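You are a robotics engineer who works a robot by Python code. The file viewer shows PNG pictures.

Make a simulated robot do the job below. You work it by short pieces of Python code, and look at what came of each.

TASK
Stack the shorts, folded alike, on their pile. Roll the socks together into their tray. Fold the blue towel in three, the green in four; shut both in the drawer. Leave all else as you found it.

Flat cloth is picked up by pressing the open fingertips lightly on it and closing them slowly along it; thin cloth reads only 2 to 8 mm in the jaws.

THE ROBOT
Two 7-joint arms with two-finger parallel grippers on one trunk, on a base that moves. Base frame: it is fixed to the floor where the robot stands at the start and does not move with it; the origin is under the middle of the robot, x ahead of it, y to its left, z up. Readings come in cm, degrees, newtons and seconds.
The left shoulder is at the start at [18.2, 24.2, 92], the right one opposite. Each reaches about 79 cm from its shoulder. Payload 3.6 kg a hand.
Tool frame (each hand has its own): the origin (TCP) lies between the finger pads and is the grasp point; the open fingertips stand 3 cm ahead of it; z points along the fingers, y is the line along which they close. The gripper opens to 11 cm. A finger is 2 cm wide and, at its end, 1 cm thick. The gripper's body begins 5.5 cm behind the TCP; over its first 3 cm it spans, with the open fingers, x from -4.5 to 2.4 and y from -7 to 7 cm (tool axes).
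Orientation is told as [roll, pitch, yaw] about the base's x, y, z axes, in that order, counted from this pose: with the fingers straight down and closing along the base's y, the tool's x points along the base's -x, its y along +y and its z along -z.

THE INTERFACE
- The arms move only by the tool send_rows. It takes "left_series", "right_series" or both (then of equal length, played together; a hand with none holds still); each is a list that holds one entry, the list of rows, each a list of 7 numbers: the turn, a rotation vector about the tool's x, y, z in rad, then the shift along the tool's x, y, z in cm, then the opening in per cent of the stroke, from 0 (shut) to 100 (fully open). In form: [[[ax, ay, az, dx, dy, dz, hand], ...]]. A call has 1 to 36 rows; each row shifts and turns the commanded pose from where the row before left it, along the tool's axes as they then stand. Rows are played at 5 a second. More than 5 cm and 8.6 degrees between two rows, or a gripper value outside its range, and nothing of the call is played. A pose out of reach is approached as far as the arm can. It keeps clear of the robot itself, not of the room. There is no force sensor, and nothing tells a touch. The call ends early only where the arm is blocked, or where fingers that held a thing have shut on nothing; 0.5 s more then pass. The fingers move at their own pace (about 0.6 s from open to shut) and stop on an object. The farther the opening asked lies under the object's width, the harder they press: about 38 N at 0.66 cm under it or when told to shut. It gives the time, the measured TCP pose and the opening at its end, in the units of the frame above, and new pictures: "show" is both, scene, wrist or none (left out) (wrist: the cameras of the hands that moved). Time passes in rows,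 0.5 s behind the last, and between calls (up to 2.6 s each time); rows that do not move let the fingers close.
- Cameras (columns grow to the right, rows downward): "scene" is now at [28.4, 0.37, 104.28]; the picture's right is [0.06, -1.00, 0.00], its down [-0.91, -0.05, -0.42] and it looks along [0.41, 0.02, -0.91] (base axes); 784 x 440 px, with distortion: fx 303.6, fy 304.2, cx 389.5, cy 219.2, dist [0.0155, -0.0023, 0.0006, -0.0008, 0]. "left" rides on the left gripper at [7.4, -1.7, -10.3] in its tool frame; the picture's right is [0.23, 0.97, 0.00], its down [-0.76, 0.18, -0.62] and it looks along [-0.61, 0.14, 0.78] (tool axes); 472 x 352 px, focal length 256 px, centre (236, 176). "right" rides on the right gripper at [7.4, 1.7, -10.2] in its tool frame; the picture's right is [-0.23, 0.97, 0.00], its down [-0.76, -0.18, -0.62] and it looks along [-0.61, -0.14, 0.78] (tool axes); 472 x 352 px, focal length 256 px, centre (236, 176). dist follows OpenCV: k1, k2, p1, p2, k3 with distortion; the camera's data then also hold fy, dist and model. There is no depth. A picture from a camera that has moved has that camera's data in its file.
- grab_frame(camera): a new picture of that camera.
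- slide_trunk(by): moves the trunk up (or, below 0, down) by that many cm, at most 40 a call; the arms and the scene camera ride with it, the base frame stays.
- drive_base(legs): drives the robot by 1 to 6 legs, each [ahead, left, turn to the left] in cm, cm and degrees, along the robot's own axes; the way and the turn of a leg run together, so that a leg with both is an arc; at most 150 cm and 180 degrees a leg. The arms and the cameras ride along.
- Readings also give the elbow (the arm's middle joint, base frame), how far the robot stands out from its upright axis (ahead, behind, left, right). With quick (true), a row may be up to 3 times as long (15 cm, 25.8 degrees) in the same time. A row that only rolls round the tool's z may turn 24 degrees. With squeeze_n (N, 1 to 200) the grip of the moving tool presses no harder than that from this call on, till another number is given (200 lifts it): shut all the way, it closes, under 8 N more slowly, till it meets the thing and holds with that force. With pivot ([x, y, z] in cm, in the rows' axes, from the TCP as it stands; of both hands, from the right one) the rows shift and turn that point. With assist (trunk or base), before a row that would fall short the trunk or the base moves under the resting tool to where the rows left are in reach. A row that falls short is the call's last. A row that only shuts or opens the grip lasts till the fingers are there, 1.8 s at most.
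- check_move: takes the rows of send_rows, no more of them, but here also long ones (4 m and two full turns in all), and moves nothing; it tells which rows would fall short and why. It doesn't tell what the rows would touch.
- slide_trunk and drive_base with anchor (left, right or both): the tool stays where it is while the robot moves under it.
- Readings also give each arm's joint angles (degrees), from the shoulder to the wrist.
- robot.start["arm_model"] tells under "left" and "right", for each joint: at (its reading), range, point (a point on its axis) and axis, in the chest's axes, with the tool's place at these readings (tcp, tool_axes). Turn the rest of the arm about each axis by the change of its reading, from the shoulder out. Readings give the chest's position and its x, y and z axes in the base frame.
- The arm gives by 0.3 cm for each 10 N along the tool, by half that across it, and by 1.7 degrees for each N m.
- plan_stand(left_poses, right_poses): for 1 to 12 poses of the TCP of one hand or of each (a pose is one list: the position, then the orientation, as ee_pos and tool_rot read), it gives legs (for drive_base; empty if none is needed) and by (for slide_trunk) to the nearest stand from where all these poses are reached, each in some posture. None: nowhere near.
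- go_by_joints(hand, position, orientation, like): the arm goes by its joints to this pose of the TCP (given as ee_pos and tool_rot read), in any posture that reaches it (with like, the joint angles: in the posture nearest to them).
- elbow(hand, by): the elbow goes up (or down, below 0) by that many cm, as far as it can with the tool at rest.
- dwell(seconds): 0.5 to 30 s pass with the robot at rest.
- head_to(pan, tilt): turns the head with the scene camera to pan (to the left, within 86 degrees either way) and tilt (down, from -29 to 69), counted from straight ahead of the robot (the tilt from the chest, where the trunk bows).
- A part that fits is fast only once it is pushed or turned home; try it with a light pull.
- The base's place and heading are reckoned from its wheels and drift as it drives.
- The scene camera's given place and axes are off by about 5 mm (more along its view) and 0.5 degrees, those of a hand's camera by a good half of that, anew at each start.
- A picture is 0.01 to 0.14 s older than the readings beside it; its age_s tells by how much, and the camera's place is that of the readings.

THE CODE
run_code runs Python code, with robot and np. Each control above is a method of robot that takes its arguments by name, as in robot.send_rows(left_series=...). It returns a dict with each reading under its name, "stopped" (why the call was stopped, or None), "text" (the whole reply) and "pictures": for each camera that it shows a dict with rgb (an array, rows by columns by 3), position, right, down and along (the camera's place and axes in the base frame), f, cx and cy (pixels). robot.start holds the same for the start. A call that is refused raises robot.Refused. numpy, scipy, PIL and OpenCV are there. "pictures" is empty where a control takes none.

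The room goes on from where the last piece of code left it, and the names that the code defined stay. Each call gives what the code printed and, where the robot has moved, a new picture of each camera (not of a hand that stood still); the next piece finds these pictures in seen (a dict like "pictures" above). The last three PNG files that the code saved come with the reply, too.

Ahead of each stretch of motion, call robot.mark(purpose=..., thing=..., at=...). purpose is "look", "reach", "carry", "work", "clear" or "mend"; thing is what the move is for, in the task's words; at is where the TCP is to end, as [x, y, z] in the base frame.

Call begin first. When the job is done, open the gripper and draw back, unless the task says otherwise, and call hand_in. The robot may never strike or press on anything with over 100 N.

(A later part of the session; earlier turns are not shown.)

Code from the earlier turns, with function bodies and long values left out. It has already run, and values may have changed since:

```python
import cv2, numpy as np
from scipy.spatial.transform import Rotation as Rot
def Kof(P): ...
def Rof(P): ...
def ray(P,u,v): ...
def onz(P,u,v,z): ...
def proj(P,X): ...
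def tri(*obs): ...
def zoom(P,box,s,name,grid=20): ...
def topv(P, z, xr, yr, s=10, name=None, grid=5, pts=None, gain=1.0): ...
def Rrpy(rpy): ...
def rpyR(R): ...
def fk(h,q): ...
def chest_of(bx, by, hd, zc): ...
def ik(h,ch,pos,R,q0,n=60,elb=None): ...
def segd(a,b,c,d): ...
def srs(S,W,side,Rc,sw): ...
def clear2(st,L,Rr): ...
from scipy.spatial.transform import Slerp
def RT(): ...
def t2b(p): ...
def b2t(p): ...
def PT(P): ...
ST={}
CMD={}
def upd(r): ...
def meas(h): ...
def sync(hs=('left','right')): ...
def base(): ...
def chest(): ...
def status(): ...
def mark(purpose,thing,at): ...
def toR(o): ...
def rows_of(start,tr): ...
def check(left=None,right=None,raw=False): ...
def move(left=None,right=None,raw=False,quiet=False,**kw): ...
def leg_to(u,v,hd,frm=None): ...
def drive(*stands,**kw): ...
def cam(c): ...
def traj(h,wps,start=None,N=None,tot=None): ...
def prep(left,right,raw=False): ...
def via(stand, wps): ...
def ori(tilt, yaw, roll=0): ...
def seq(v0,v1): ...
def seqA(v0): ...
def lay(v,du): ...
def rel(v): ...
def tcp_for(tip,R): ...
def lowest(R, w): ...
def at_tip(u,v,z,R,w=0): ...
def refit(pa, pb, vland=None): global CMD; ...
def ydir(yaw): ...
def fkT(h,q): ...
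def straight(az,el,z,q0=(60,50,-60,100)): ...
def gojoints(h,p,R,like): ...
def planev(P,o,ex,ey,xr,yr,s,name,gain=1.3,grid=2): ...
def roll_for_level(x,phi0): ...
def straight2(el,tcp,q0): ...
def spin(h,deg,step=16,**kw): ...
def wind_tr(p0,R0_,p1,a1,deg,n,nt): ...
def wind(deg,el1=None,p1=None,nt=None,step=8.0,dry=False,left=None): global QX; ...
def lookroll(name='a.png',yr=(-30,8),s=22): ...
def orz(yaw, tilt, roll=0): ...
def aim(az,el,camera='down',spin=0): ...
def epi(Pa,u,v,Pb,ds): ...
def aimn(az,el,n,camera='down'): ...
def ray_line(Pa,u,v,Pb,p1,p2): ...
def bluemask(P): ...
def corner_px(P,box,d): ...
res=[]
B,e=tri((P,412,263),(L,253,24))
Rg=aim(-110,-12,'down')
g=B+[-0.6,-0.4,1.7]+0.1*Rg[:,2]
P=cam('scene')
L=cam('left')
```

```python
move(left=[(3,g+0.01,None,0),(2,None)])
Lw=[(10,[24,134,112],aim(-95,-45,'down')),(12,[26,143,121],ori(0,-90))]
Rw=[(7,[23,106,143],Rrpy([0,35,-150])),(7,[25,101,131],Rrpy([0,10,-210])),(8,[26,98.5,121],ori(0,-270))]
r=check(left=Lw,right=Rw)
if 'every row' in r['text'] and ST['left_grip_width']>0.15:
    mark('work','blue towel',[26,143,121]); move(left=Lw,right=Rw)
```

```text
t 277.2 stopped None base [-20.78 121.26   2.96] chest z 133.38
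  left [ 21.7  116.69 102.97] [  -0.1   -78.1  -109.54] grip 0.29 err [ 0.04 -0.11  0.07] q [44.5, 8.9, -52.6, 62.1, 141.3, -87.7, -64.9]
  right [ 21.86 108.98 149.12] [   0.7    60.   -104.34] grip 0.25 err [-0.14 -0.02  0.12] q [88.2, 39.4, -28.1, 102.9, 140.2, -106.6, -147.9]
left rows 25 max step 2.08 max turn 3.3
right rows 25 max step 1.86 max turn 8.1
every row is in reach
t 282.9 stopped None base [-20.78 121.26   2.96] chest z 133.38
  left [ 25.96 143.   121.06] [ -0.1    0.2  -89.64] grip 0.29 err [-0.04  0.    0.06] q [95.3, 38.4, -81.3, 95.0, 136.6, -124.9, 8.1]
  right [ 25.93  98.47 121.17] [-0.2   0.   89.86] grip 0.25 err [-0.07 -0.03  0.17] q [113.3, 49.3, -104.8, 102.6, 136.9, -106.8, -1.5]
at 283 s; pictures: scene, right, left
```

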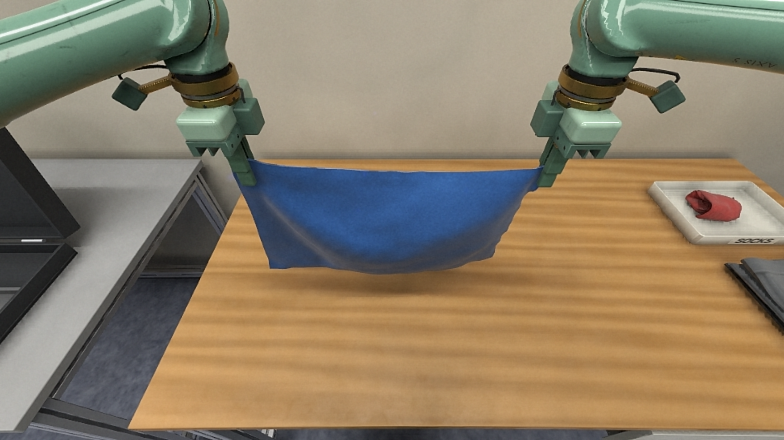

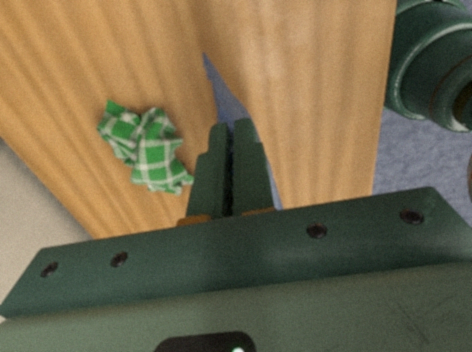

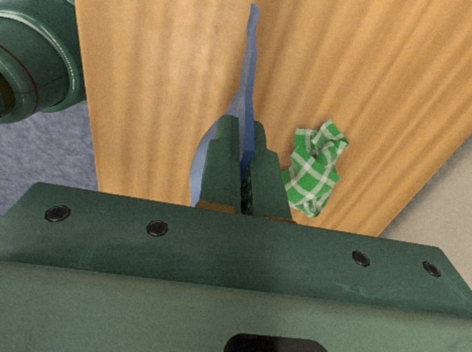

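```python
P=cam('scene'); L=cam('left'); R=cam('right')
planev(P,[26,0,0],[0,-1,0],[0,0,1],(-150,-90),(82,128),20,'a.png',grid=5)
print(tri((P,270,268),(L,254,4)), tri((P,493,257),(R,203,52)))
```

```text
(array([ 27.15, 147.78,  91.78]), [0.22305954407672854, 0.22305954407669215]) (array([30.45, 98.46, 92.07]), [0.4550597278813395, 0.4550597278813273])
at 284 s; pictures: a.png
```

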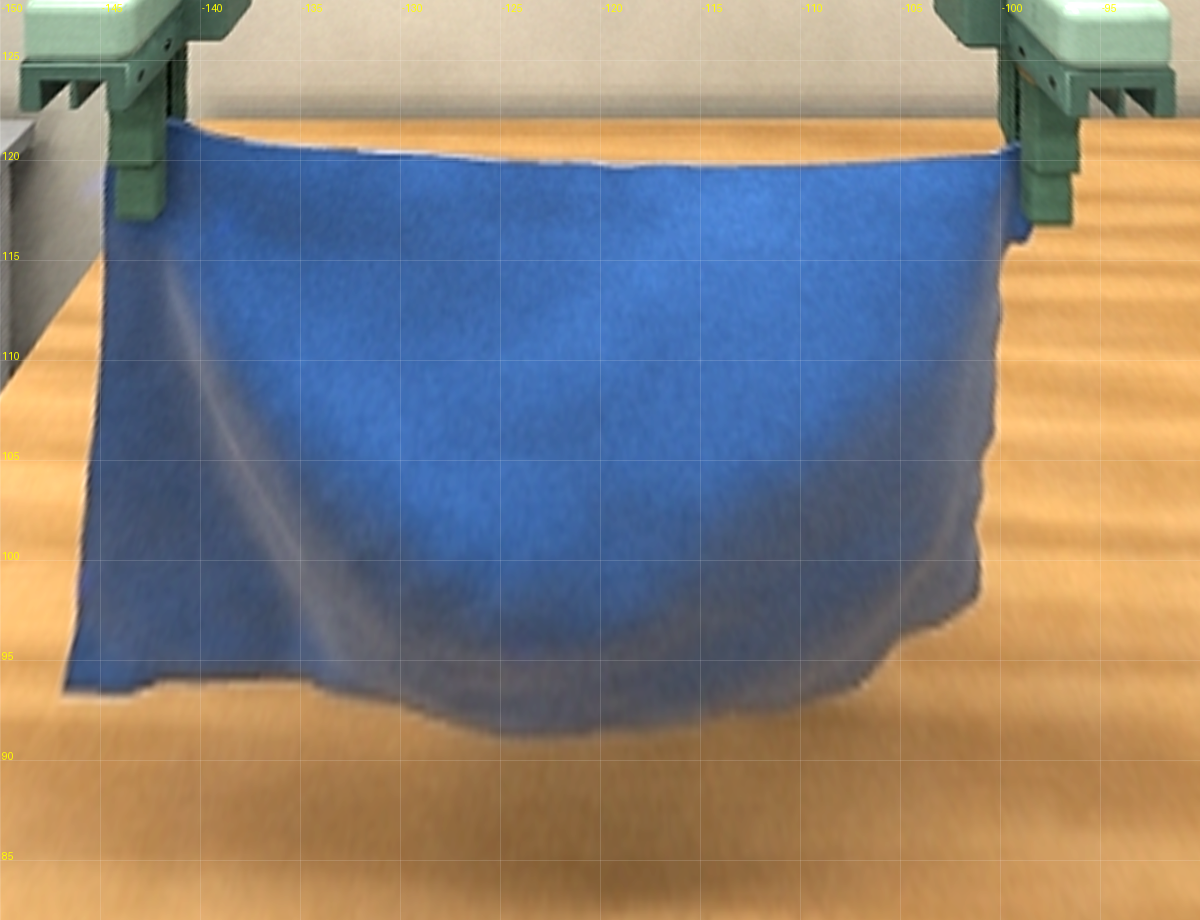

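```python
mark('carry','blue towel',[9,98,85.6])
r=upd(robot.head_to(pan=0,tilt=55))
r=drive((-24,77,1.0))
raw=r['pictures']['scene']; P=PT(raw); topv(P,82.2,(-5,82),(0,150),8,'a.png')
```

```text
t 288.6 stopped None base [-23.66  76.15   1.56] chest z 133.37
  left [ 23.77  96.86 121.08] [ -0.1    0.2  -91.24] grip 0.29 err [0. 0. 0.] q [95.3, 38.4, -81.2, 95.0, 136.6, -124.8, 8.1]
  right [ 22.44  52.34 121.11] [-0.2  -0.1  88.36] grip 0.25 err [0. 0. 0.] q [113.2, 49.4, -104.8, 102.7, 136.8, -106.7, -1.6]
at 289 s; pictures: scene, right, left, a.png
```

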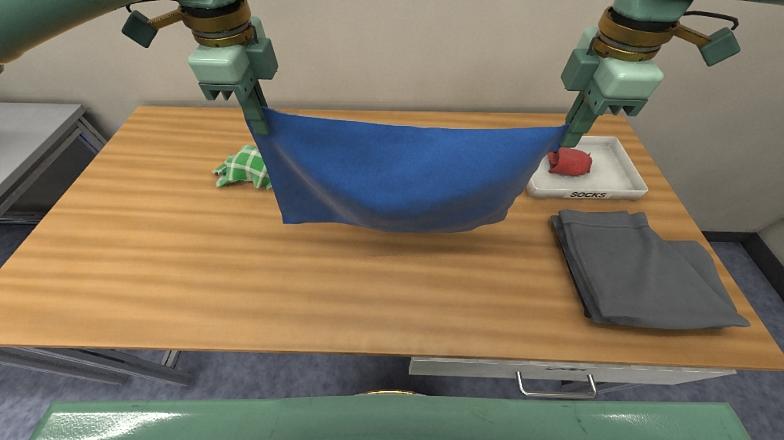

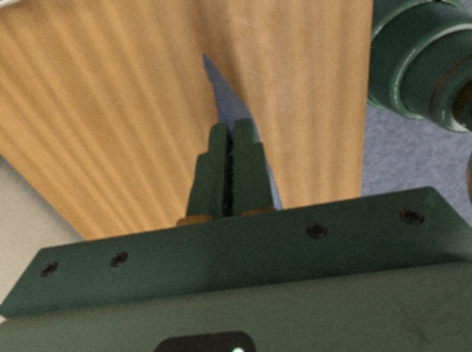

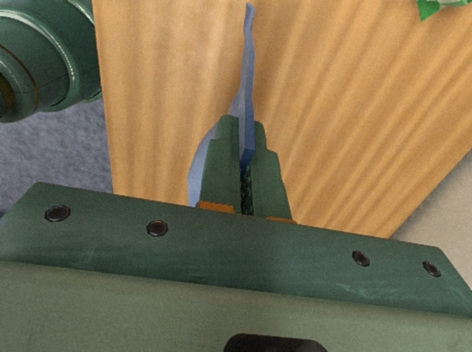

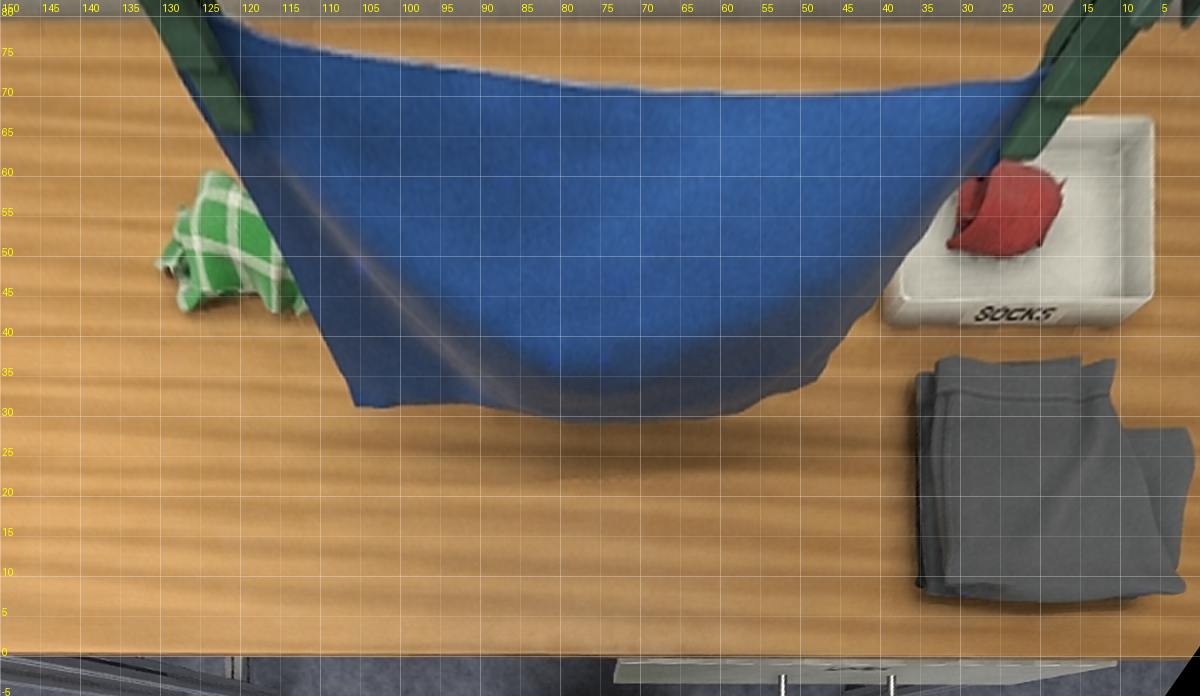

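```python
status()
P=cam('scene')
from PIL import Image
Image.fromarray(P['rgb']).save('s.png')
```

```text
t 288.6 stopped None base [-23.66  76.15   1.56] chest z 133.37
  left [ 23.77  96.86 121.08] [ -0.1    0.2  -91.24] grip 0.29 err [0. 0. 0.] q [95.3, 38.4, -81.2, 95.0, 136.6, -124.8, 8.1]
  right [ 22.44  52.34 121.11] [-0.2  -0.1  88.36] grip 0.25 err [0. 0. 0.] q [113.2, 49.4, -104.8, 102.7, 136.8, -106.7, -1.6]
at 290 s; pictures: s.png
```

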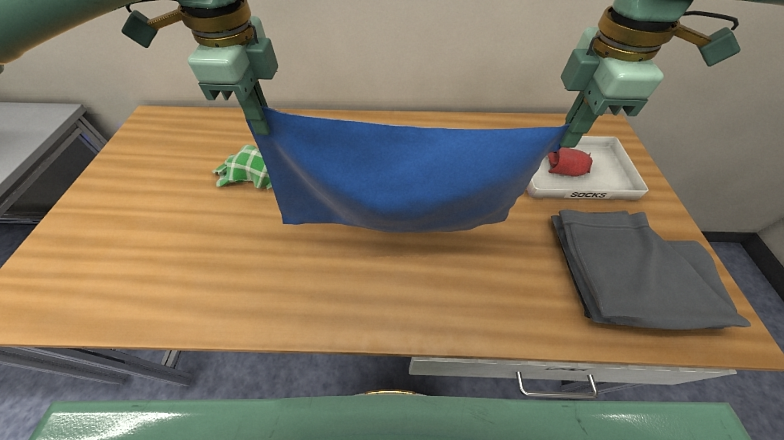

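```python
def layw(v,yaw,v0):
    return [(6,[37.5,v,116],ori(0,yaw),0),(3,[36,v,110.5],ori(3,yaw),0),(6,[22.5,v,97.5],ori(20,yaw),0),(7,[8.5,v,86.4],ori(35,yaw),0)]
Lw=layw(97.7,-90,0); Rw=layw(51.5,90,0)
check(left=Lw,right=Rw);
print(ST['chest position'], [k for k in ST])
```

```text
left rows 22 max step 3.92 max turn 2.8
right rows 22 max step 4.27 max turn 2.8
every row is in reach
[33.25, 42.25, 133.37] ['stopped', 'taken', 'left_ee_pos', 'left_tool_rot', 'right_ee_pos', 'right_tool_rot', 'robot x, y, heading', 'left_joint angles', 'right_joint angles', 'chest position', 'time', 'left_grip_width', 'right_grip_width', 'left_elbow', 'right_elbow', 'trunk travel left (down, up)', 'stands out', 'chest axes', 'head pan, tilt', "left joints allow a turn about the tool's z of", "right joints allow a turn about the tool's z of"]
at 290 s; pictures: scene
```

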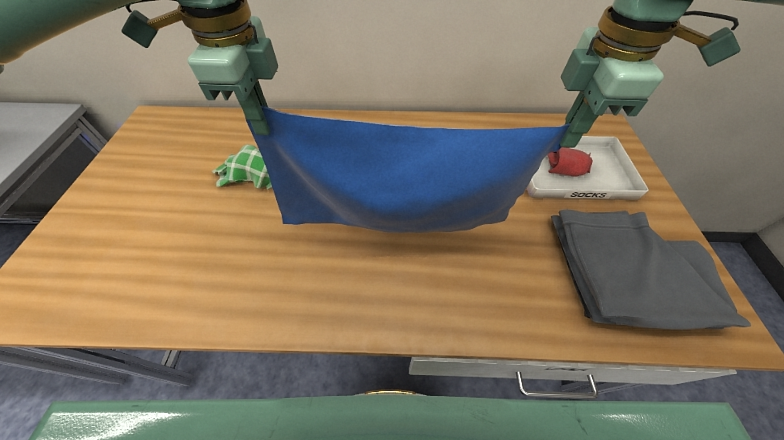

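```python
def layw(v,yaw):
    return [(8,[37.5,v,115],ori(0,yaw),0),(3,[36,v,110],ori(3,yaw),0),(6,[22.5,v,97.5],ori(20,yaw),0),(7,[8.5,v,86.5],ori(35,yaw),0)]
mark('carry','blue towel',[8.5,74.6,86.5])
move(left=layw(97.7,-90),right=layw(51.5,90));
P=cam('scene'); topv(P,82.4,(-5,65),(35,135),8,'t.png');
```

```text
t 295.9 stopped None base [-23.66  76.16   1.56] chest z 133.39
  left [ 8.47 97.74 86.51] [ 34.9   -0.1  -90.04] grip 0.29 err [-0.03  0.04  0.01] q [31.9, 49.9, -89.1, 117.5, 16.7, -78.8, 22.7]
  right [ 8.5  51.39 86.55] [-34.8    0.1   89.86] grip 0.25 err [ 0.   -0.11  0.05] q [49.6, 56.7, -112.3, 119.3, 13.5, -74.5, 37.6]
at 296 s; pictures: scene, right, left, t.png
```

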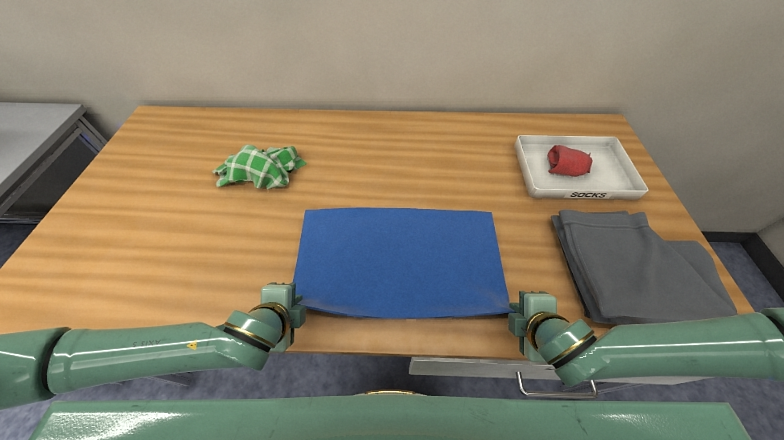

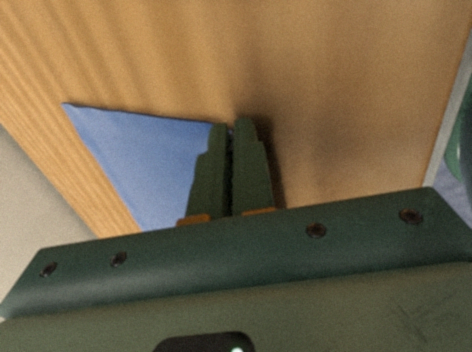

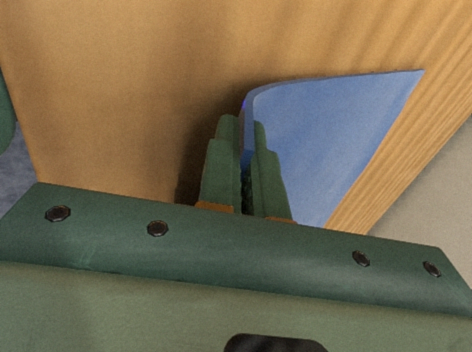

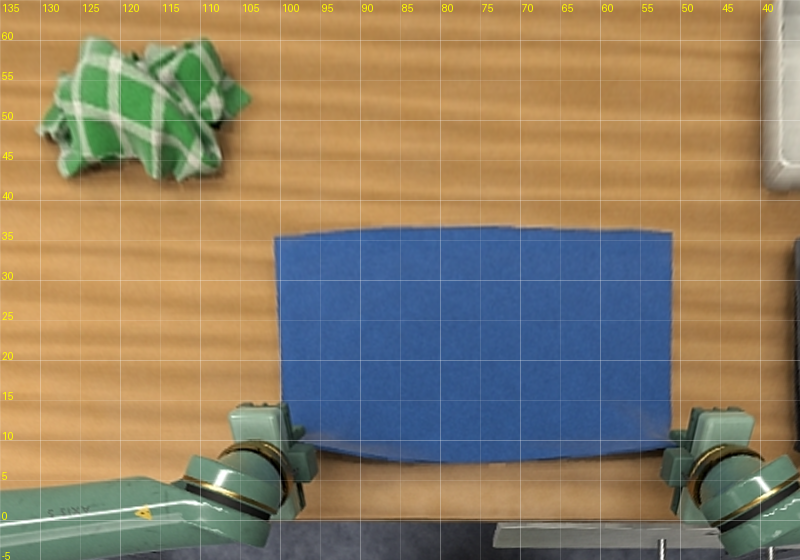

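```python
def relw(v,yaw,s):
    return [(3,[7.8,v,86.5],ori(35,yaw),22),(4,[3.5,v+s*0.5,87.0],ori(32,yaw),25),(5,[5,v+s*3,95],ori(15,yaw*0.85),36)]
Lw=relw(97.7,-90,1); Rw=relw(51.5,90,-1)
r=check(left=Lw,right=Rw)
if 'every row' in r['text']:
    mark('clear','blue towel',[5,74.6,95])
    move(left=Lw,right=Rw);
P=cam('scene'); topv(P,82.4,(-5,50),(40,110),12,'t.png');
```

```text
left rows 12 max step 2.55 max turn 4.3
right rows 12 max step 2.55 max turn 4.3
every row is in reach
t 299.5 stopped None base [-23.66  76.16   1.56] chest z 133.46
  left [  5.02 100.79  94.99] [ 14.5   -3.7  -77.24] grip 4.0 err [ 0.02  0.09 -0.01] q [39.6, 61.4, -80.0, 134.4, 58.9, -91.7, 26.0]
  right [ 4.92 48.43 95.1 ] [-14.6   -3.5   77.16] grip 4.07 err [-0.08 -0.07  0.1 ] q [62.5, 72.2, -107.7, 136.0, 52.4, -75.7, 27.1]
at 300 s; pictures: scene, right, left, t.png
```

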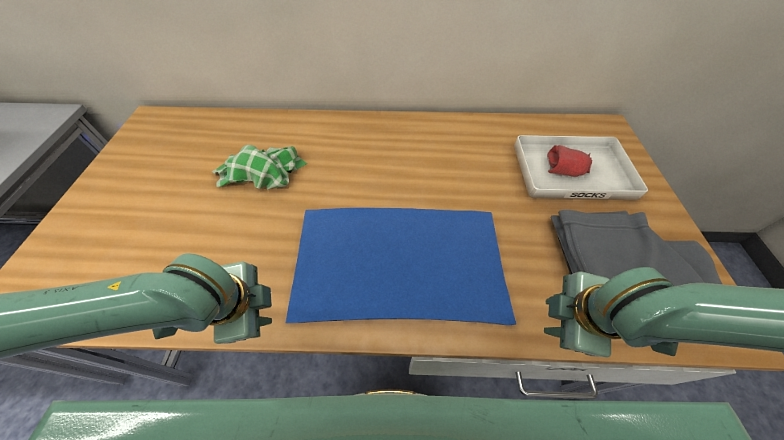

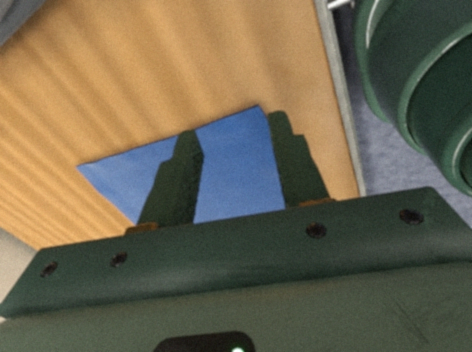

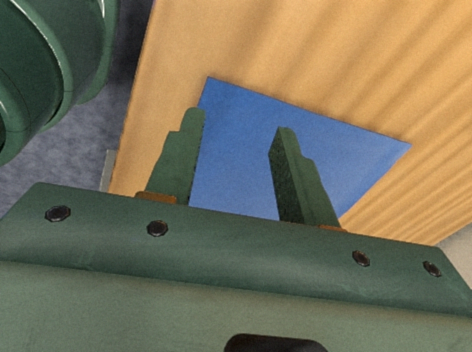

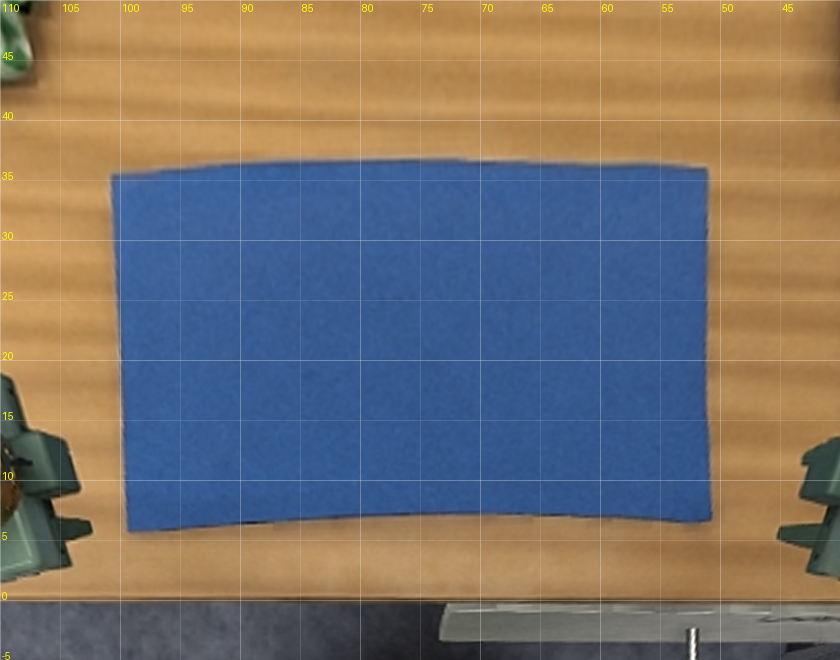

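```python
print(ST['stands out'], ST['trunk travel left (down, up)'])
def foldarc(u,va,vb,z0,z1,H,tilt0,tilt1,r1,n=14,rs=0):
    # TCP from va to vb on an arc of height H; r1 = end roll
    w=[]
    for i in range(1,8):
        s=i/7; a=np.pi*s
        v=va+(vb-va)*(1-np.cos(a))/2; z=z0+(z1-z0)*s+H*np.sin(a)
        w.append((n/7,[u,v,z],ori(tilt0+(tilt1-tilt0)*np.sin(a),0,rs+(r1-rs)*s),0))
    return w
st=(-17.5,81,-30)
Lw=[(6,[31.5,53.6,92],ori(0,0),36),(3,[31.5,53.6,85.1],ori(0,0),36)]+foldarc(31.5,55.3,78,85.1,86.3,9,0,0,-25,n=7)
Rw=[(6,[11,53.6,92],ori(0,0),36),(3,[11,53.6,85.3],ori(0,0),36)]+foldarc(11,55.3,78,85.3,86.3,9,0,5,-25,n=7)
check(left=via(st,Lw),right=via(st,Rw));
```

```text
[33.0, 32.0, 57.0, 60.0] [-44.7, 31.6]
left rows 35 max step 4.41 max turn 8.3
right rows 35 max step 2.71 max turn 3.6
left hand would fall short: row 12, 13, 15, 16, 17, 18, 19 (row 12: the arm is stretched; short by 0.6 cm and 4.0 degrees; another posture of the arm reaches the last pose; with assist the robot looks for a place from which the rows are in reach)
right hand would fall short: row 34, 35 (row 34: the arm would meet the robot's body; short by 0.3 cm and 0.0 degrees; the last pose is in reach with the trunk moved by -15.0 cm; with assist the robot looks for a place from which the rows are in reach)
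at 300 s; pictures: scene
```

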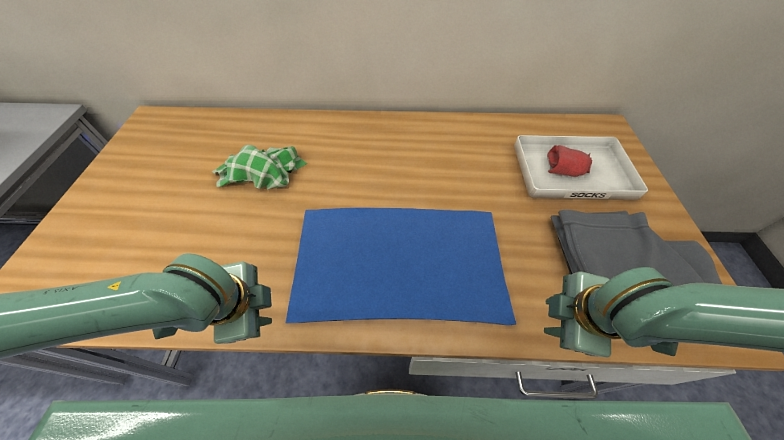

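```python
def via2(stand,dz,wps):
    out=[]
    for w in via(stand,wps):
        out.append((w[0],None if w[1] is None else w[1]-[0,0,dz],w[2],w[3]))
    return out
def qcheck(left=None,right=None):
    T,RW,n=prep(left,right,False)
    if n>36:
        idx=np.unique(np.linspace(0,n-1,36).round().astype(int)); RW={h:rows_of(CMD[h],[T[h][i] for i in idx]) for h in T}
    r=robot.check_move(**{h+'_series':[RW[h]] for h in RW}); 
    import re
    return ' | '.join(re.sub(r'; (with assist|the last pose|another posture).*','',l) for l in r['text'].split('\n'))
def f1(tl,tr):
    Lw=[(6,[31.5,53.6,92],ori(tl,0),36),(3,[31.5,53.6,85.1],ori(tl,0),36)]+foldarc(31.5,55.3,78,85.1,86.3,9,tl,tl,-10,n=7)
    Rw=[(6,[11,53.6,92],ori(tr,0),36),(3,[11,53.6,85.3],ori(tr,0),36)]+foldarc(11,55.3,78,85.3,86.3,9,tr,tr,-10,n=7)
    return Lw,Rw
b=base()
for st,dz,tl,tr in [(tuple(b),-15,30,0),(tuple(b),-20,30,0),(tuple(b),-12,35,10),((-22,76,-15),-12,15,0),((-20,78,-20),-12,10,0),((-20,80,-30),-10,10,0),((-20,70,0),-12,20,0)]:
    Lw,Rw=f1(tl,tr)
    print(np.round(st,0),dz,tl,tr,qcheck(via2(st,dz,Lw),via2(st,dz,Rw)))
```

```text
[-24.  76.   2.] -15 30 0 left hand would fall short: row 10, 11, 12, 13, 14, 15, 16, 17, 18, 19, 20, 21, 22, 23, 24, 25 (row 10: joint 2 at its end (1 is at the shoulder); short by 2.1 cm and 4.0 degrees
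[-24.  76.   2.] -20 30 0 left hand would fall short: row 10, 11, 12, 13, 14, 15, 16, 17, 18, 19, 20, 21, 22, 23, 24, 25 (row 10: joint 2 at its end (1 is at the shoulder); short by 1.3 cm and 2.0 degrees
[-24.  76.   2.] -12 35 10 left hand would fall short: row 10, 11, 12, 13, 14, 15, 16, 17, 18, 19, 20, 21, 22, 23, 24, 25 (row 10: joint 2 at its end (1 is at the shoulder); short by 2.3 cm and 4.0 degrees
[-22  76 -15] -12 15 0 left hand would fall short: row 16, 17, 18, 19, 20, 21 (row 16: joint 2 at its end (1 is at the shoulder); short by 1.1 cm and 0.0 degrees
[-20  78 -20] -12 10 0 left hand would fall short: row 19, 20 (row 19: joint 2 at its end (1 is at the shoulder); short by 2.2 cm and 0.0 degrees
[-20  80 -30] -10 10 0 every row is in reach
[-20  70   0] -12 20 0 left hand would fall short: row 12, 13, 14, 15, 16, 17, 18, 19, 20, 21 (row 12: joint 2 at its end (1 is at the shoulder); short by 0.4 cm and 2.0 degrees
at 300 s; pictures: scene
```

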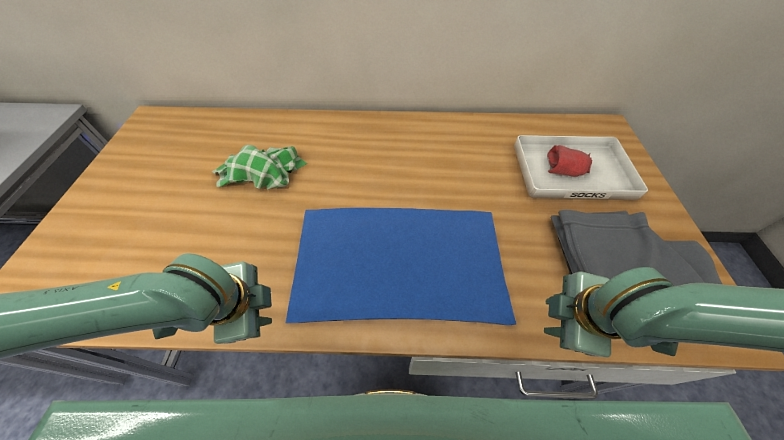

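```python
def f2(tl,tr):
    Lw=[(6,[31,97.9,92],ori(tl,0),36),(3,[31,97.9,85.1],ori(tl,0),36)]+foldarc(31,96.2,72,85.1,86.9,9,tl,tl,10,n=7)
    Rw=[(6,[10.2,97,92],ori(tr,0),36),(3,[10.2,97,85.3],ori(tr,0),36)]+foldarc(10.2,95.3,72,85.3,86.9,9,tr,tr,10,n=7)
    return Lw,Rw
for st,dz,tl,tr in [((-20,80,-30),-10,5,0),((-20,82,-30),-10,0,0),((-21,84,-30),-10,5,0),((-20,86,-35),-10,0,0),((-20,90,-40),-10,0,0)]:
    Lw,Rw=f1(tl,tr)
    print('1',np.round(st,0),dz,tl,tr,qcheck(via2(st,dz,Lw),via2(st,dz,Rw)))
for st,dz,tl,tr in [((-20,97,-30),-10,0,0),((-22,100,-30),-10,0,0),((-22,104,-35),-10,0,0),((-23,95,-25),-10,5,0),((-24,90,-15),-10,10,0),((-24,90,-20),-10,10,5)]:
    Lw,Rw=f2(tl,tr)
    print('2',np.round(st,0),dz,tl,tr,qcheck(via2(st,dz,Lw),via2(st,dz,Rw)))
```

```text
1 [-20  80 -30] -10 5 0 every row is in reach
1 [-20  82 -30] -10 0 0 left hand would fall short: row 13, 15, 16, 17, 18, 20 (row 13: the arm is stretched; short by 0.4 cm and 5.0 degrees
1 [-21  84 -30] -10 5 0 left hand would fall short: row 12, 13, 14, 15, 16, 17, 18, 19, 20, 21, 22 (row 12: the arm is stretched; short by 1.1 cm and 7.0 degrees
1 [-20  86 -35] -10 0 0 left hand would fall short: row 12, 13, 14, 16, 17, 18, 19 (row 12: the arm is stretched; short by 0.5 cm and 3.0 degrees
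1 [-20  90 -40] -10 0 0 left hand would fall short: row 11, 12, 13, 14, 15, 16, 17, 18, 19, 20, 21, 22, 23 (row 11: the arm is stretched; short by 1.2 cm and 7.0 degrees
2 [-20  97 -30] -10 0 0 left hand would fall short: row 35, 36 (row 35: the arm is stretched; short by 1.2 cm and 0.0 degrees
2 [-22 100 -30] -10 0 0 left hand would fall short: row 32, 33, 34, 35, 36 (row 32: the arm is stretched; short by 0.9 cm and 0.0 degrees
2 [-22 104 -35] -10 0 0 left hand would fall short: row 32, 33, 34, 35, 36 (row 32: the arm is stretched; short by 1.9 cm and 1.0 degrees
2 [-23  95 -25] -10 5 0 left hand would fall short: row 34, 35, 36 (row 34: the arm is stretched; short by 1.5 cm and 0.0 degrees
2 [-24  90 -15] -10 10 0 left hand would fall short: row 34, 35, 36 (row 34: joint 2 at its end (1 is at the shoulder); short by 1.6 cm and 1.0 degrees
2 [-24  90 -20] -10 10 5 left hand would fall short: row 36 (row 36: joint 2 at its end (1 is at the shoulder); short by 1.5 cm and 1.0 degrees
at 300 s; pictures: scene
```

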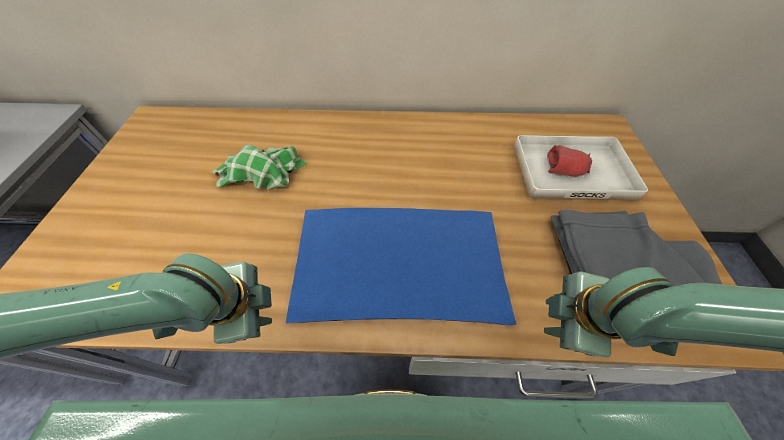

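```python
mark('reach','blue towel',[21,53.6,92])
drive((-20,79.5,-30));
P=cam('scene'); topv(P,82.4,(-5,50),(30,110),11,'t.png');
```

```text
t 301.3 stopped None base [-19.39  80.04 -29.54] chest z 133.46
  left [17.04 85.94 94.97] [  14.5    -3.7  -108.14] grip 4.0 err [0. 0. 0.] q [39.6, 61.3, -80.0, 134.4, 58.9, -91.8, 26.0]
  right [-9.91 41.13 95.07] [-14.6   -3.6   46.26] grip 4.07 err [0. 0. 0.] q [62.5, 72.1, -107.7, 136.0, 52.3, -75.6, 27.1]
at 301 s; pictures: scene, right, left, t.png
```

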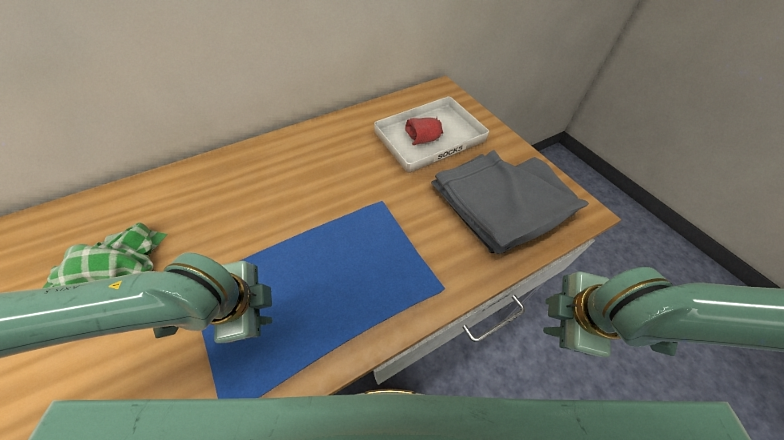

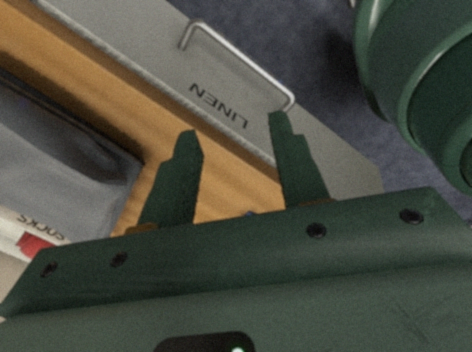

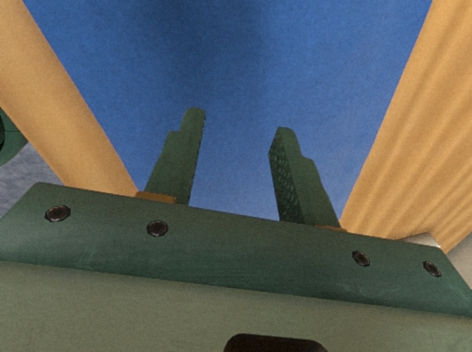

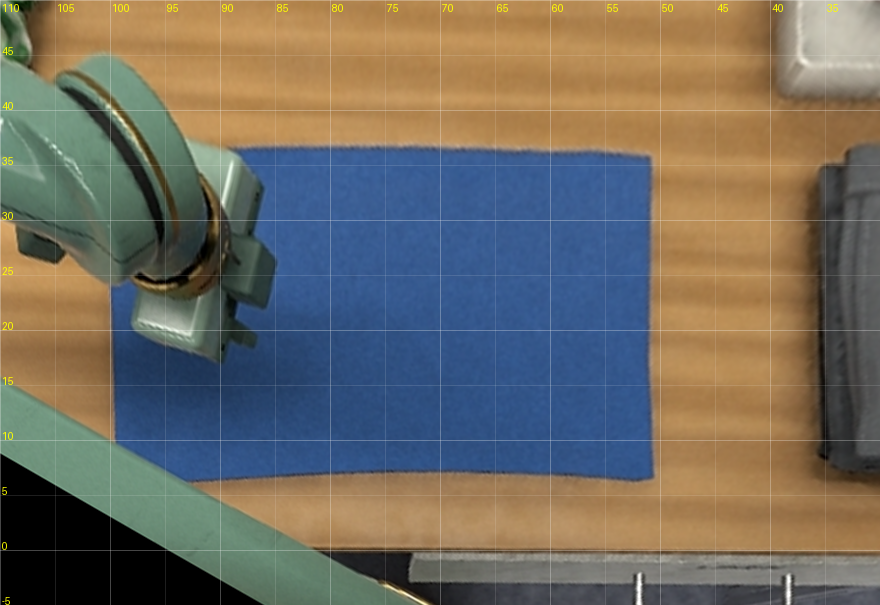

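```python
Lw=[(12,[31.5,53.6,101],ori(8,0),36)]
Rw=[(12,[11,53.6,101],ori(0,0),36)]
r=check(left=Lw,right=Rw)
if 'every row' in r['text']:
    mark('reach','blue towel',[21,53.6,90])
    move(left=Lw,right=Rw,quiet=True)
    upd(robot.slide_trunk(by=-11)); sync(); status(); print(ST['chest axes'])
P=cam('scene'); topv(P,82.4,(-5,50),(30,110),11,'t.png');
for h in('left','right'):
    Q=cam(h); p=meas(h)[0]; topv(Q,82.5,(p[0]-7,p[0]+9),(44,64),30,h+'.png',grid=1)
```

```text
left rows 13 max step 2.76 max turn 8.3
right rows 13 max step 1.93 max turn 3.7
every row is in reach
t 306.5 stopped None base [-19.4   80.05 -29.54] chest z 122.51
  left [31.57 53.63 90.05] [-0.   -8.   -0.14] grip 4.0 err [0. 0. 0.] q [58.2, -10.3, -35.4, 54.5, 57.1, -122.9, 106.1]
  right [10.96 53.66 90.08] [-0.1   0.    0.06] grip 4.07 err [0. 0. 0.] q [87.5, 25.7, -104.4, 108.9, 102.5, -90.2, 83.2]
[[0.7955, -0.5949, -0.1152], [0.5988, 0.8009, 0.0], [0.0922, -0.069, 0.9933]]
at 306 s; pictures: scene, right, left, t.png, left.png, right.png
```

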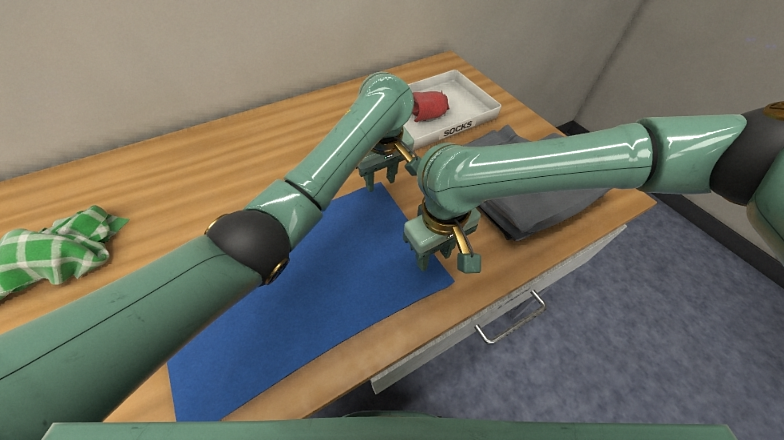

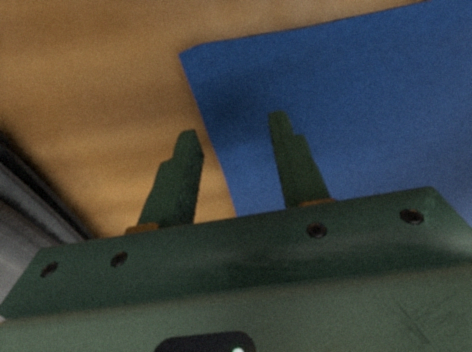

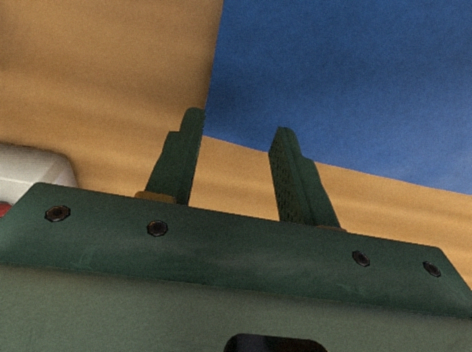

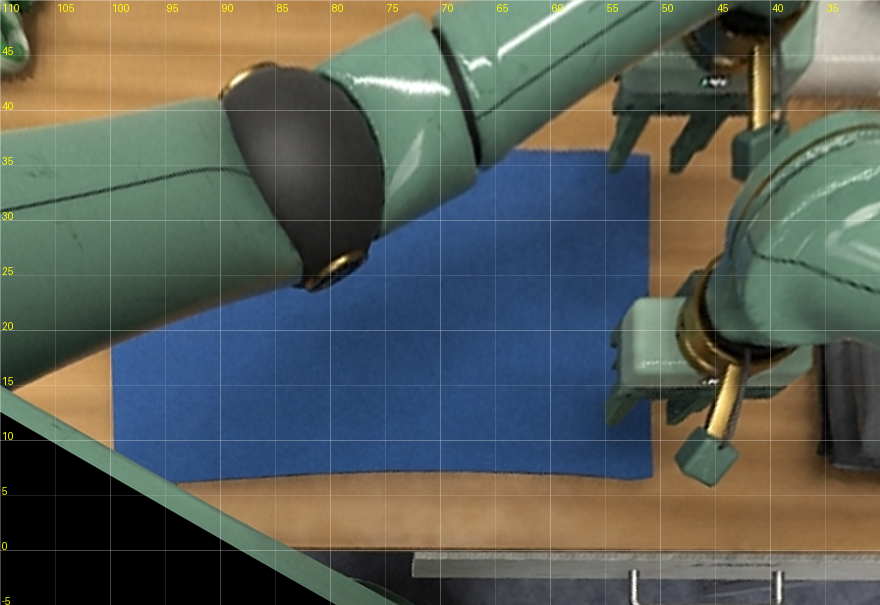

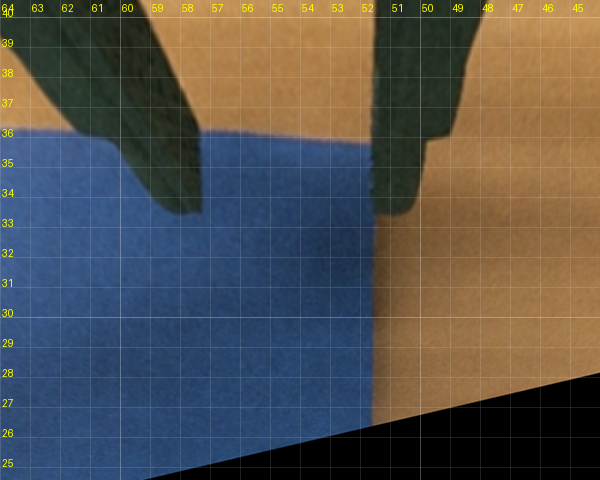

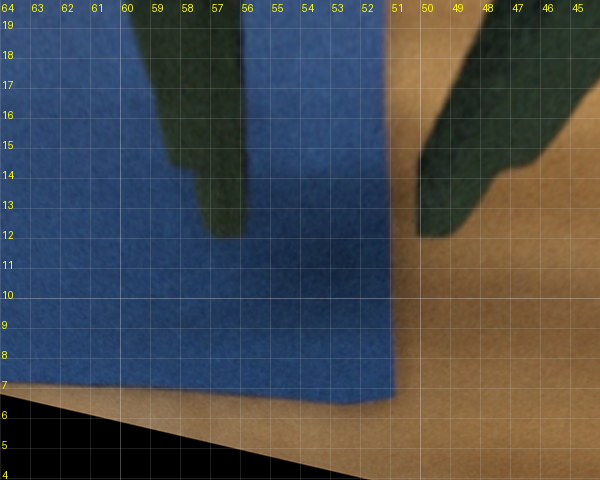

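```python
mark('reach','blue towel',[21,54,85.2])
move(left=[(3,[31.5,54.35,86.2],None,36),(2,[31.5,54.35,85.2],None,36)],right=[(3,[10.8,53.8,86.3],None,36),(2,[10.8,53.8,85.35],None,36)]);
```

```text
t 307.9 stopped None base [-19.4   80.04 -29.54] chest z 122.53
  left [31.42 54.34 85.48] [ 0.   -8.1  -0.14] grip 4.0 err [-0.08 -0.01  0.28] q [55.9, -9.1, -38.5, 50.5, 52.7, -112.5, 101.0]
  right [10.86 53.8  85.89] [ 0.   -0.1   0.16] grip 3.78 err [0.06 0.   0.54] q [82.0, 24.6, -105.6, 104.9, 96.2, -86.8, 80.7]
at 308 s; pictures: scene, right, left
```

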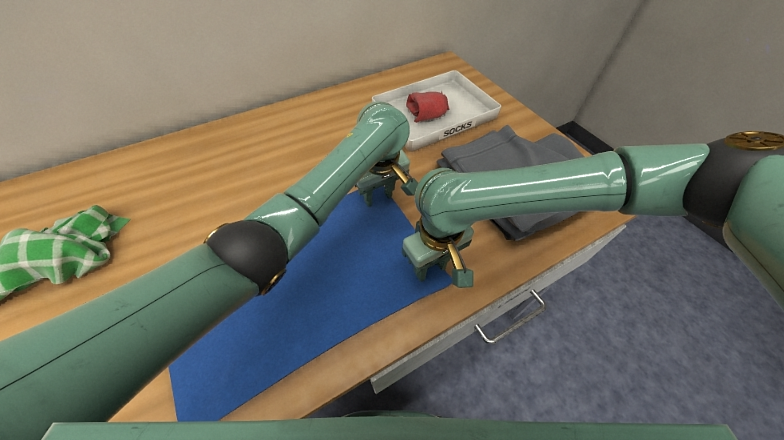

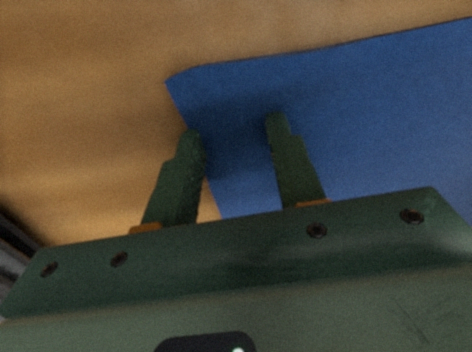

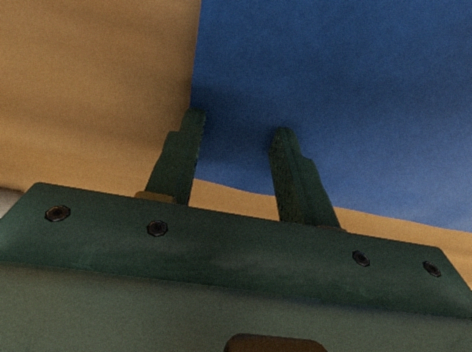

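```python
mark('work','blue towel',[21,55.8,85.3])
move(left=[(7,[31.5,56.05,85.2],None,0),(2,None,None,0)],right=[(7,[10.8,55.45,85.5],None,0),(2,None,None,0)]);
```

```text
t 314.6 stopped None base [-19.4   80.04 -29.54] chest z 122.49
  left [31.41 55.8  85.49] [-0.4  -7.9   0.26] grip 0.5 err [-0.09 -0.25  0.29] q [52.8, -6.8, -37.1, 57.1, 54.0, -116.5, 102.8]
  right [10.93 55.38 85.91] [-0.3  -0.4   0.26] grip 0.43 err [ 0.13 -0.07  0.41] q [82.1, 22.2, -106.0, 105.2, 95.7, -87.5, 83.8]
at 315 s; pictures: scene, right, left
```

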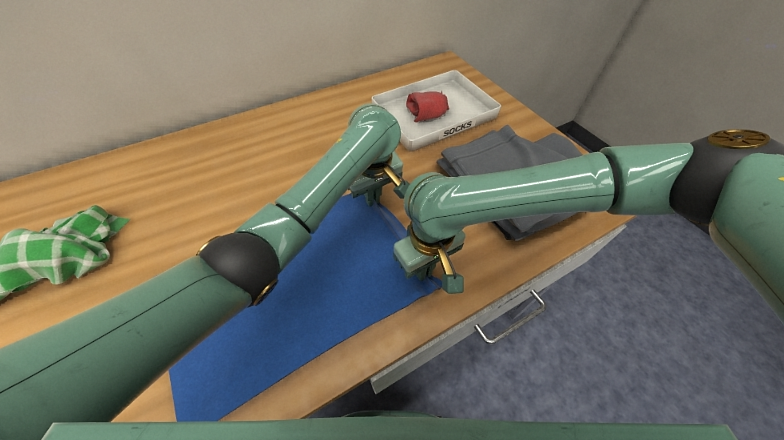

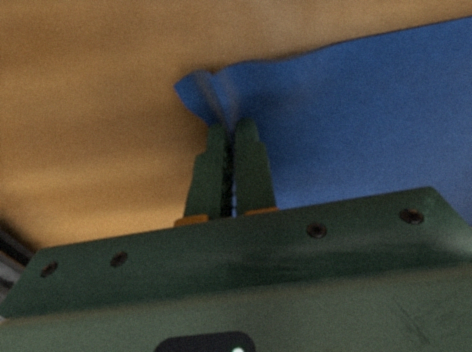

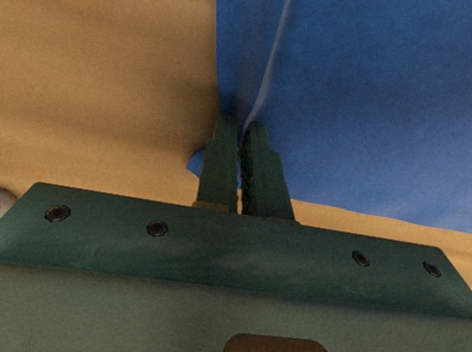

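```python
def arc(p0,p1,H,R0,R1,n=14,k=7):
    w=[]; S=Slerp([0,1],Rot.from_matrix(np.array([R0,R1]))); p0=np.array(p0,float); p1=np.array(p1,float)
    for i in range(1,k+1):
        s=i/k; a=np.pi*s; c=(1-np.cos(a))/2
        p=p0+(p1-p0)*c; p[2]=p0[2]+(p1[2]-p0[2])*s+H*np.sin(a)
        w.append((n/k,p,S(s).as_matrix(),0))
    return w
Lw=arc([31.5,56.05,85.5],[32.0,77.9,86.5],9,ori(8,0),ori(5,0,-12))
Rw=arc([10.8,55.45,85.9],[11.3,77.9,86.9],9,ori(0,0),ori(3,0,-12))
r=check(left=Lw,right=Rw)
if 'every row' in r['text']:
    mark('work','blue towel',[21.6,77.9,86.6])
    move(left=Lw,right=Rw)
P=cam('scene'); topv(P,82.8,(-5,50),(40,110),11,'t.png');
for h in('left','right'):
    Q=cam(h); p=meas(h)[0]; topv(Q,82.9,(p[0]-9,p[0]+9),(62,88),25,h+'.png',grid=1)
```

```text
left rows 14 max step 2.43 max turn 0.9
right rows 14 max step 2.5 max turn 0.9
every row is in reach
t 317.9 stopped None base [-19.4   80.05 -29.54] chest z 122.53
  left [31.9  77.93 86.42] [-11.8   -4.7    1.06] grip 0.5 err [-0.1   0.03 -0.08] q [23.8, 24.7, -17.7, 106.6, 78.7, -126.6, 100.5]
  right [11.3  77.88 86.86] [-12.    -3.     0.46] grip 0.4 err [ 0.   -0.02 -0.04] q [80.7, -21.4, -110.5, 85.6, 104.0, -104.3, 115.5]
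at 318 s; pictures: scene, right, left, t.png, left.png, right.png
```

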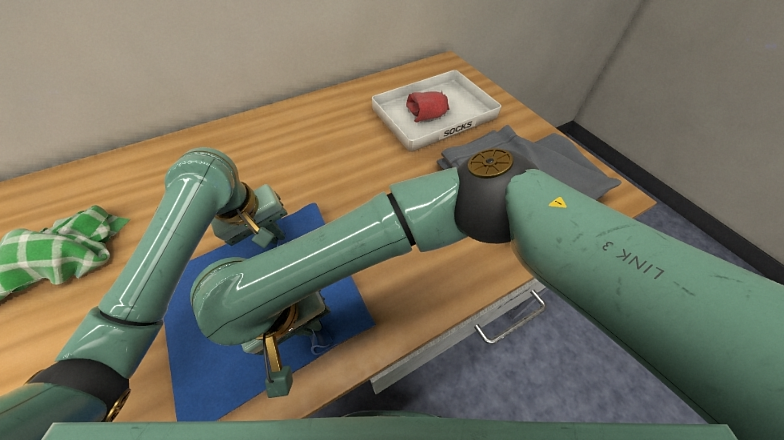

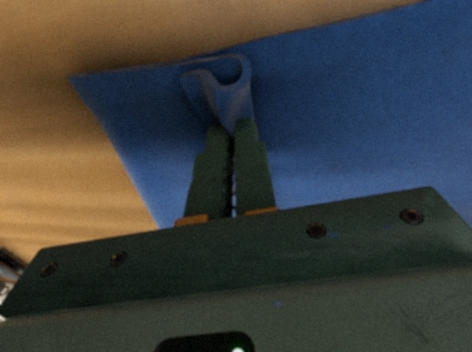

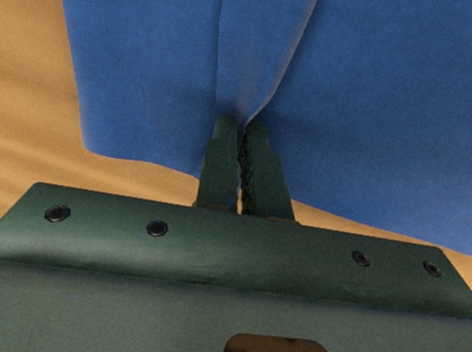

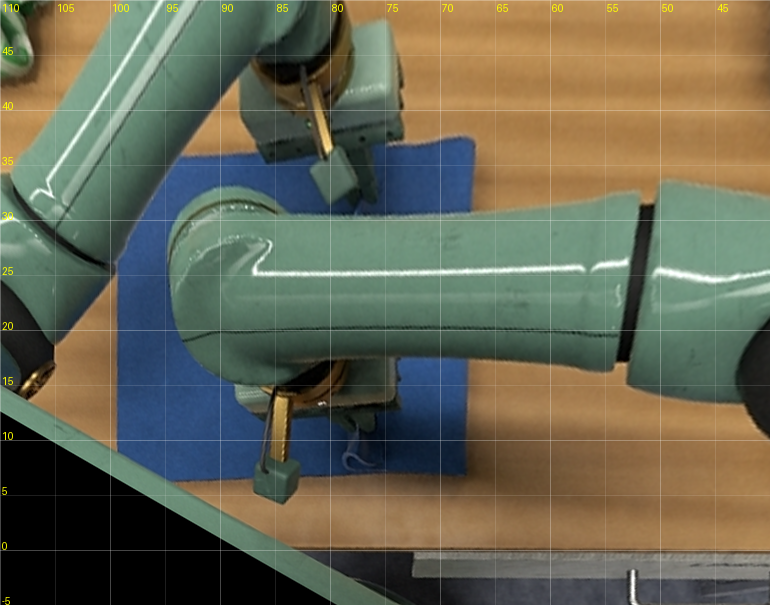

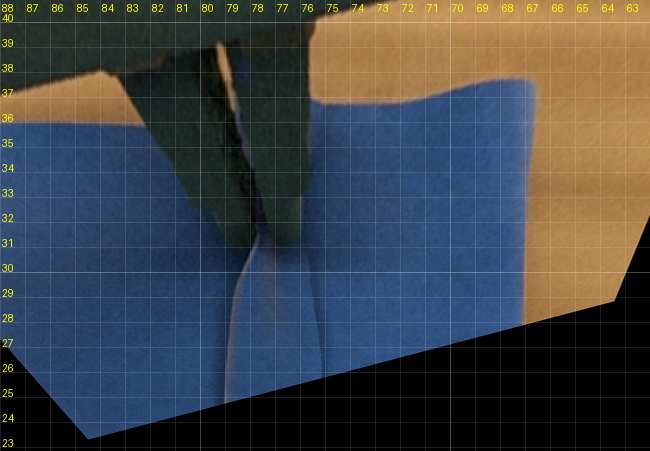

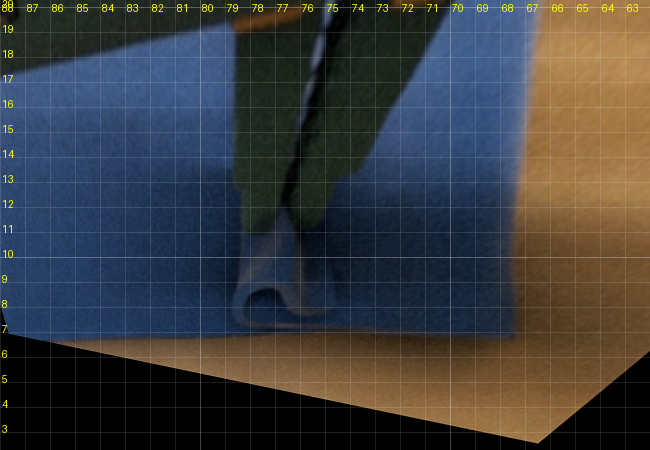

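```python
Lw=[(3,[32.0,79.2,87.0],None,28),(3,[32,81,91],ori(3,0,-5),36)]
Rw=[(3,[11.3,79.2,87.4],None,28),(3,[11.3,80.5,91],ori(3,0,-3),36)]
r=check(left=Lw,right=Rw)
if 'every row' in r['text']:
    mark('clear','blue towel',[21.6,81,91])
    move(left=Lw,right=Rw)
for h in('left','right'):
    Q=cam(h); p=meas(h)[0]; topv(Q,82.9,(p[0]-9,p[0]+9),(62,92),25,h+'.png',grid=1)
```

```text
left rows 6 max step 1.94 max turn 2.4
right rows 6 max step 1.69 max turn 3.0
every row is in reach
t 319.7 stopped None base [-19.4   80.04 -29.54] chest z 122.42
  left [31.92 81.07 90.86] [-5.   -3.1   0.66] grip 3.92 err [-0.08  0.07 -0.14] q [30.8, 34.2, -23.3, 111.2, 99.2, -141.9, 119.3]
  right [11.37 80.49 90.92] [-3.   -3.    0.16] grip 3.92 err [ 0.07 -0.01 -0.08] q [79.9, -18.8, -101.3, 90.4, 104.0, -105.5, 115.6]
at 320 s; pictures: scene, right, left, left.png, right.png
```

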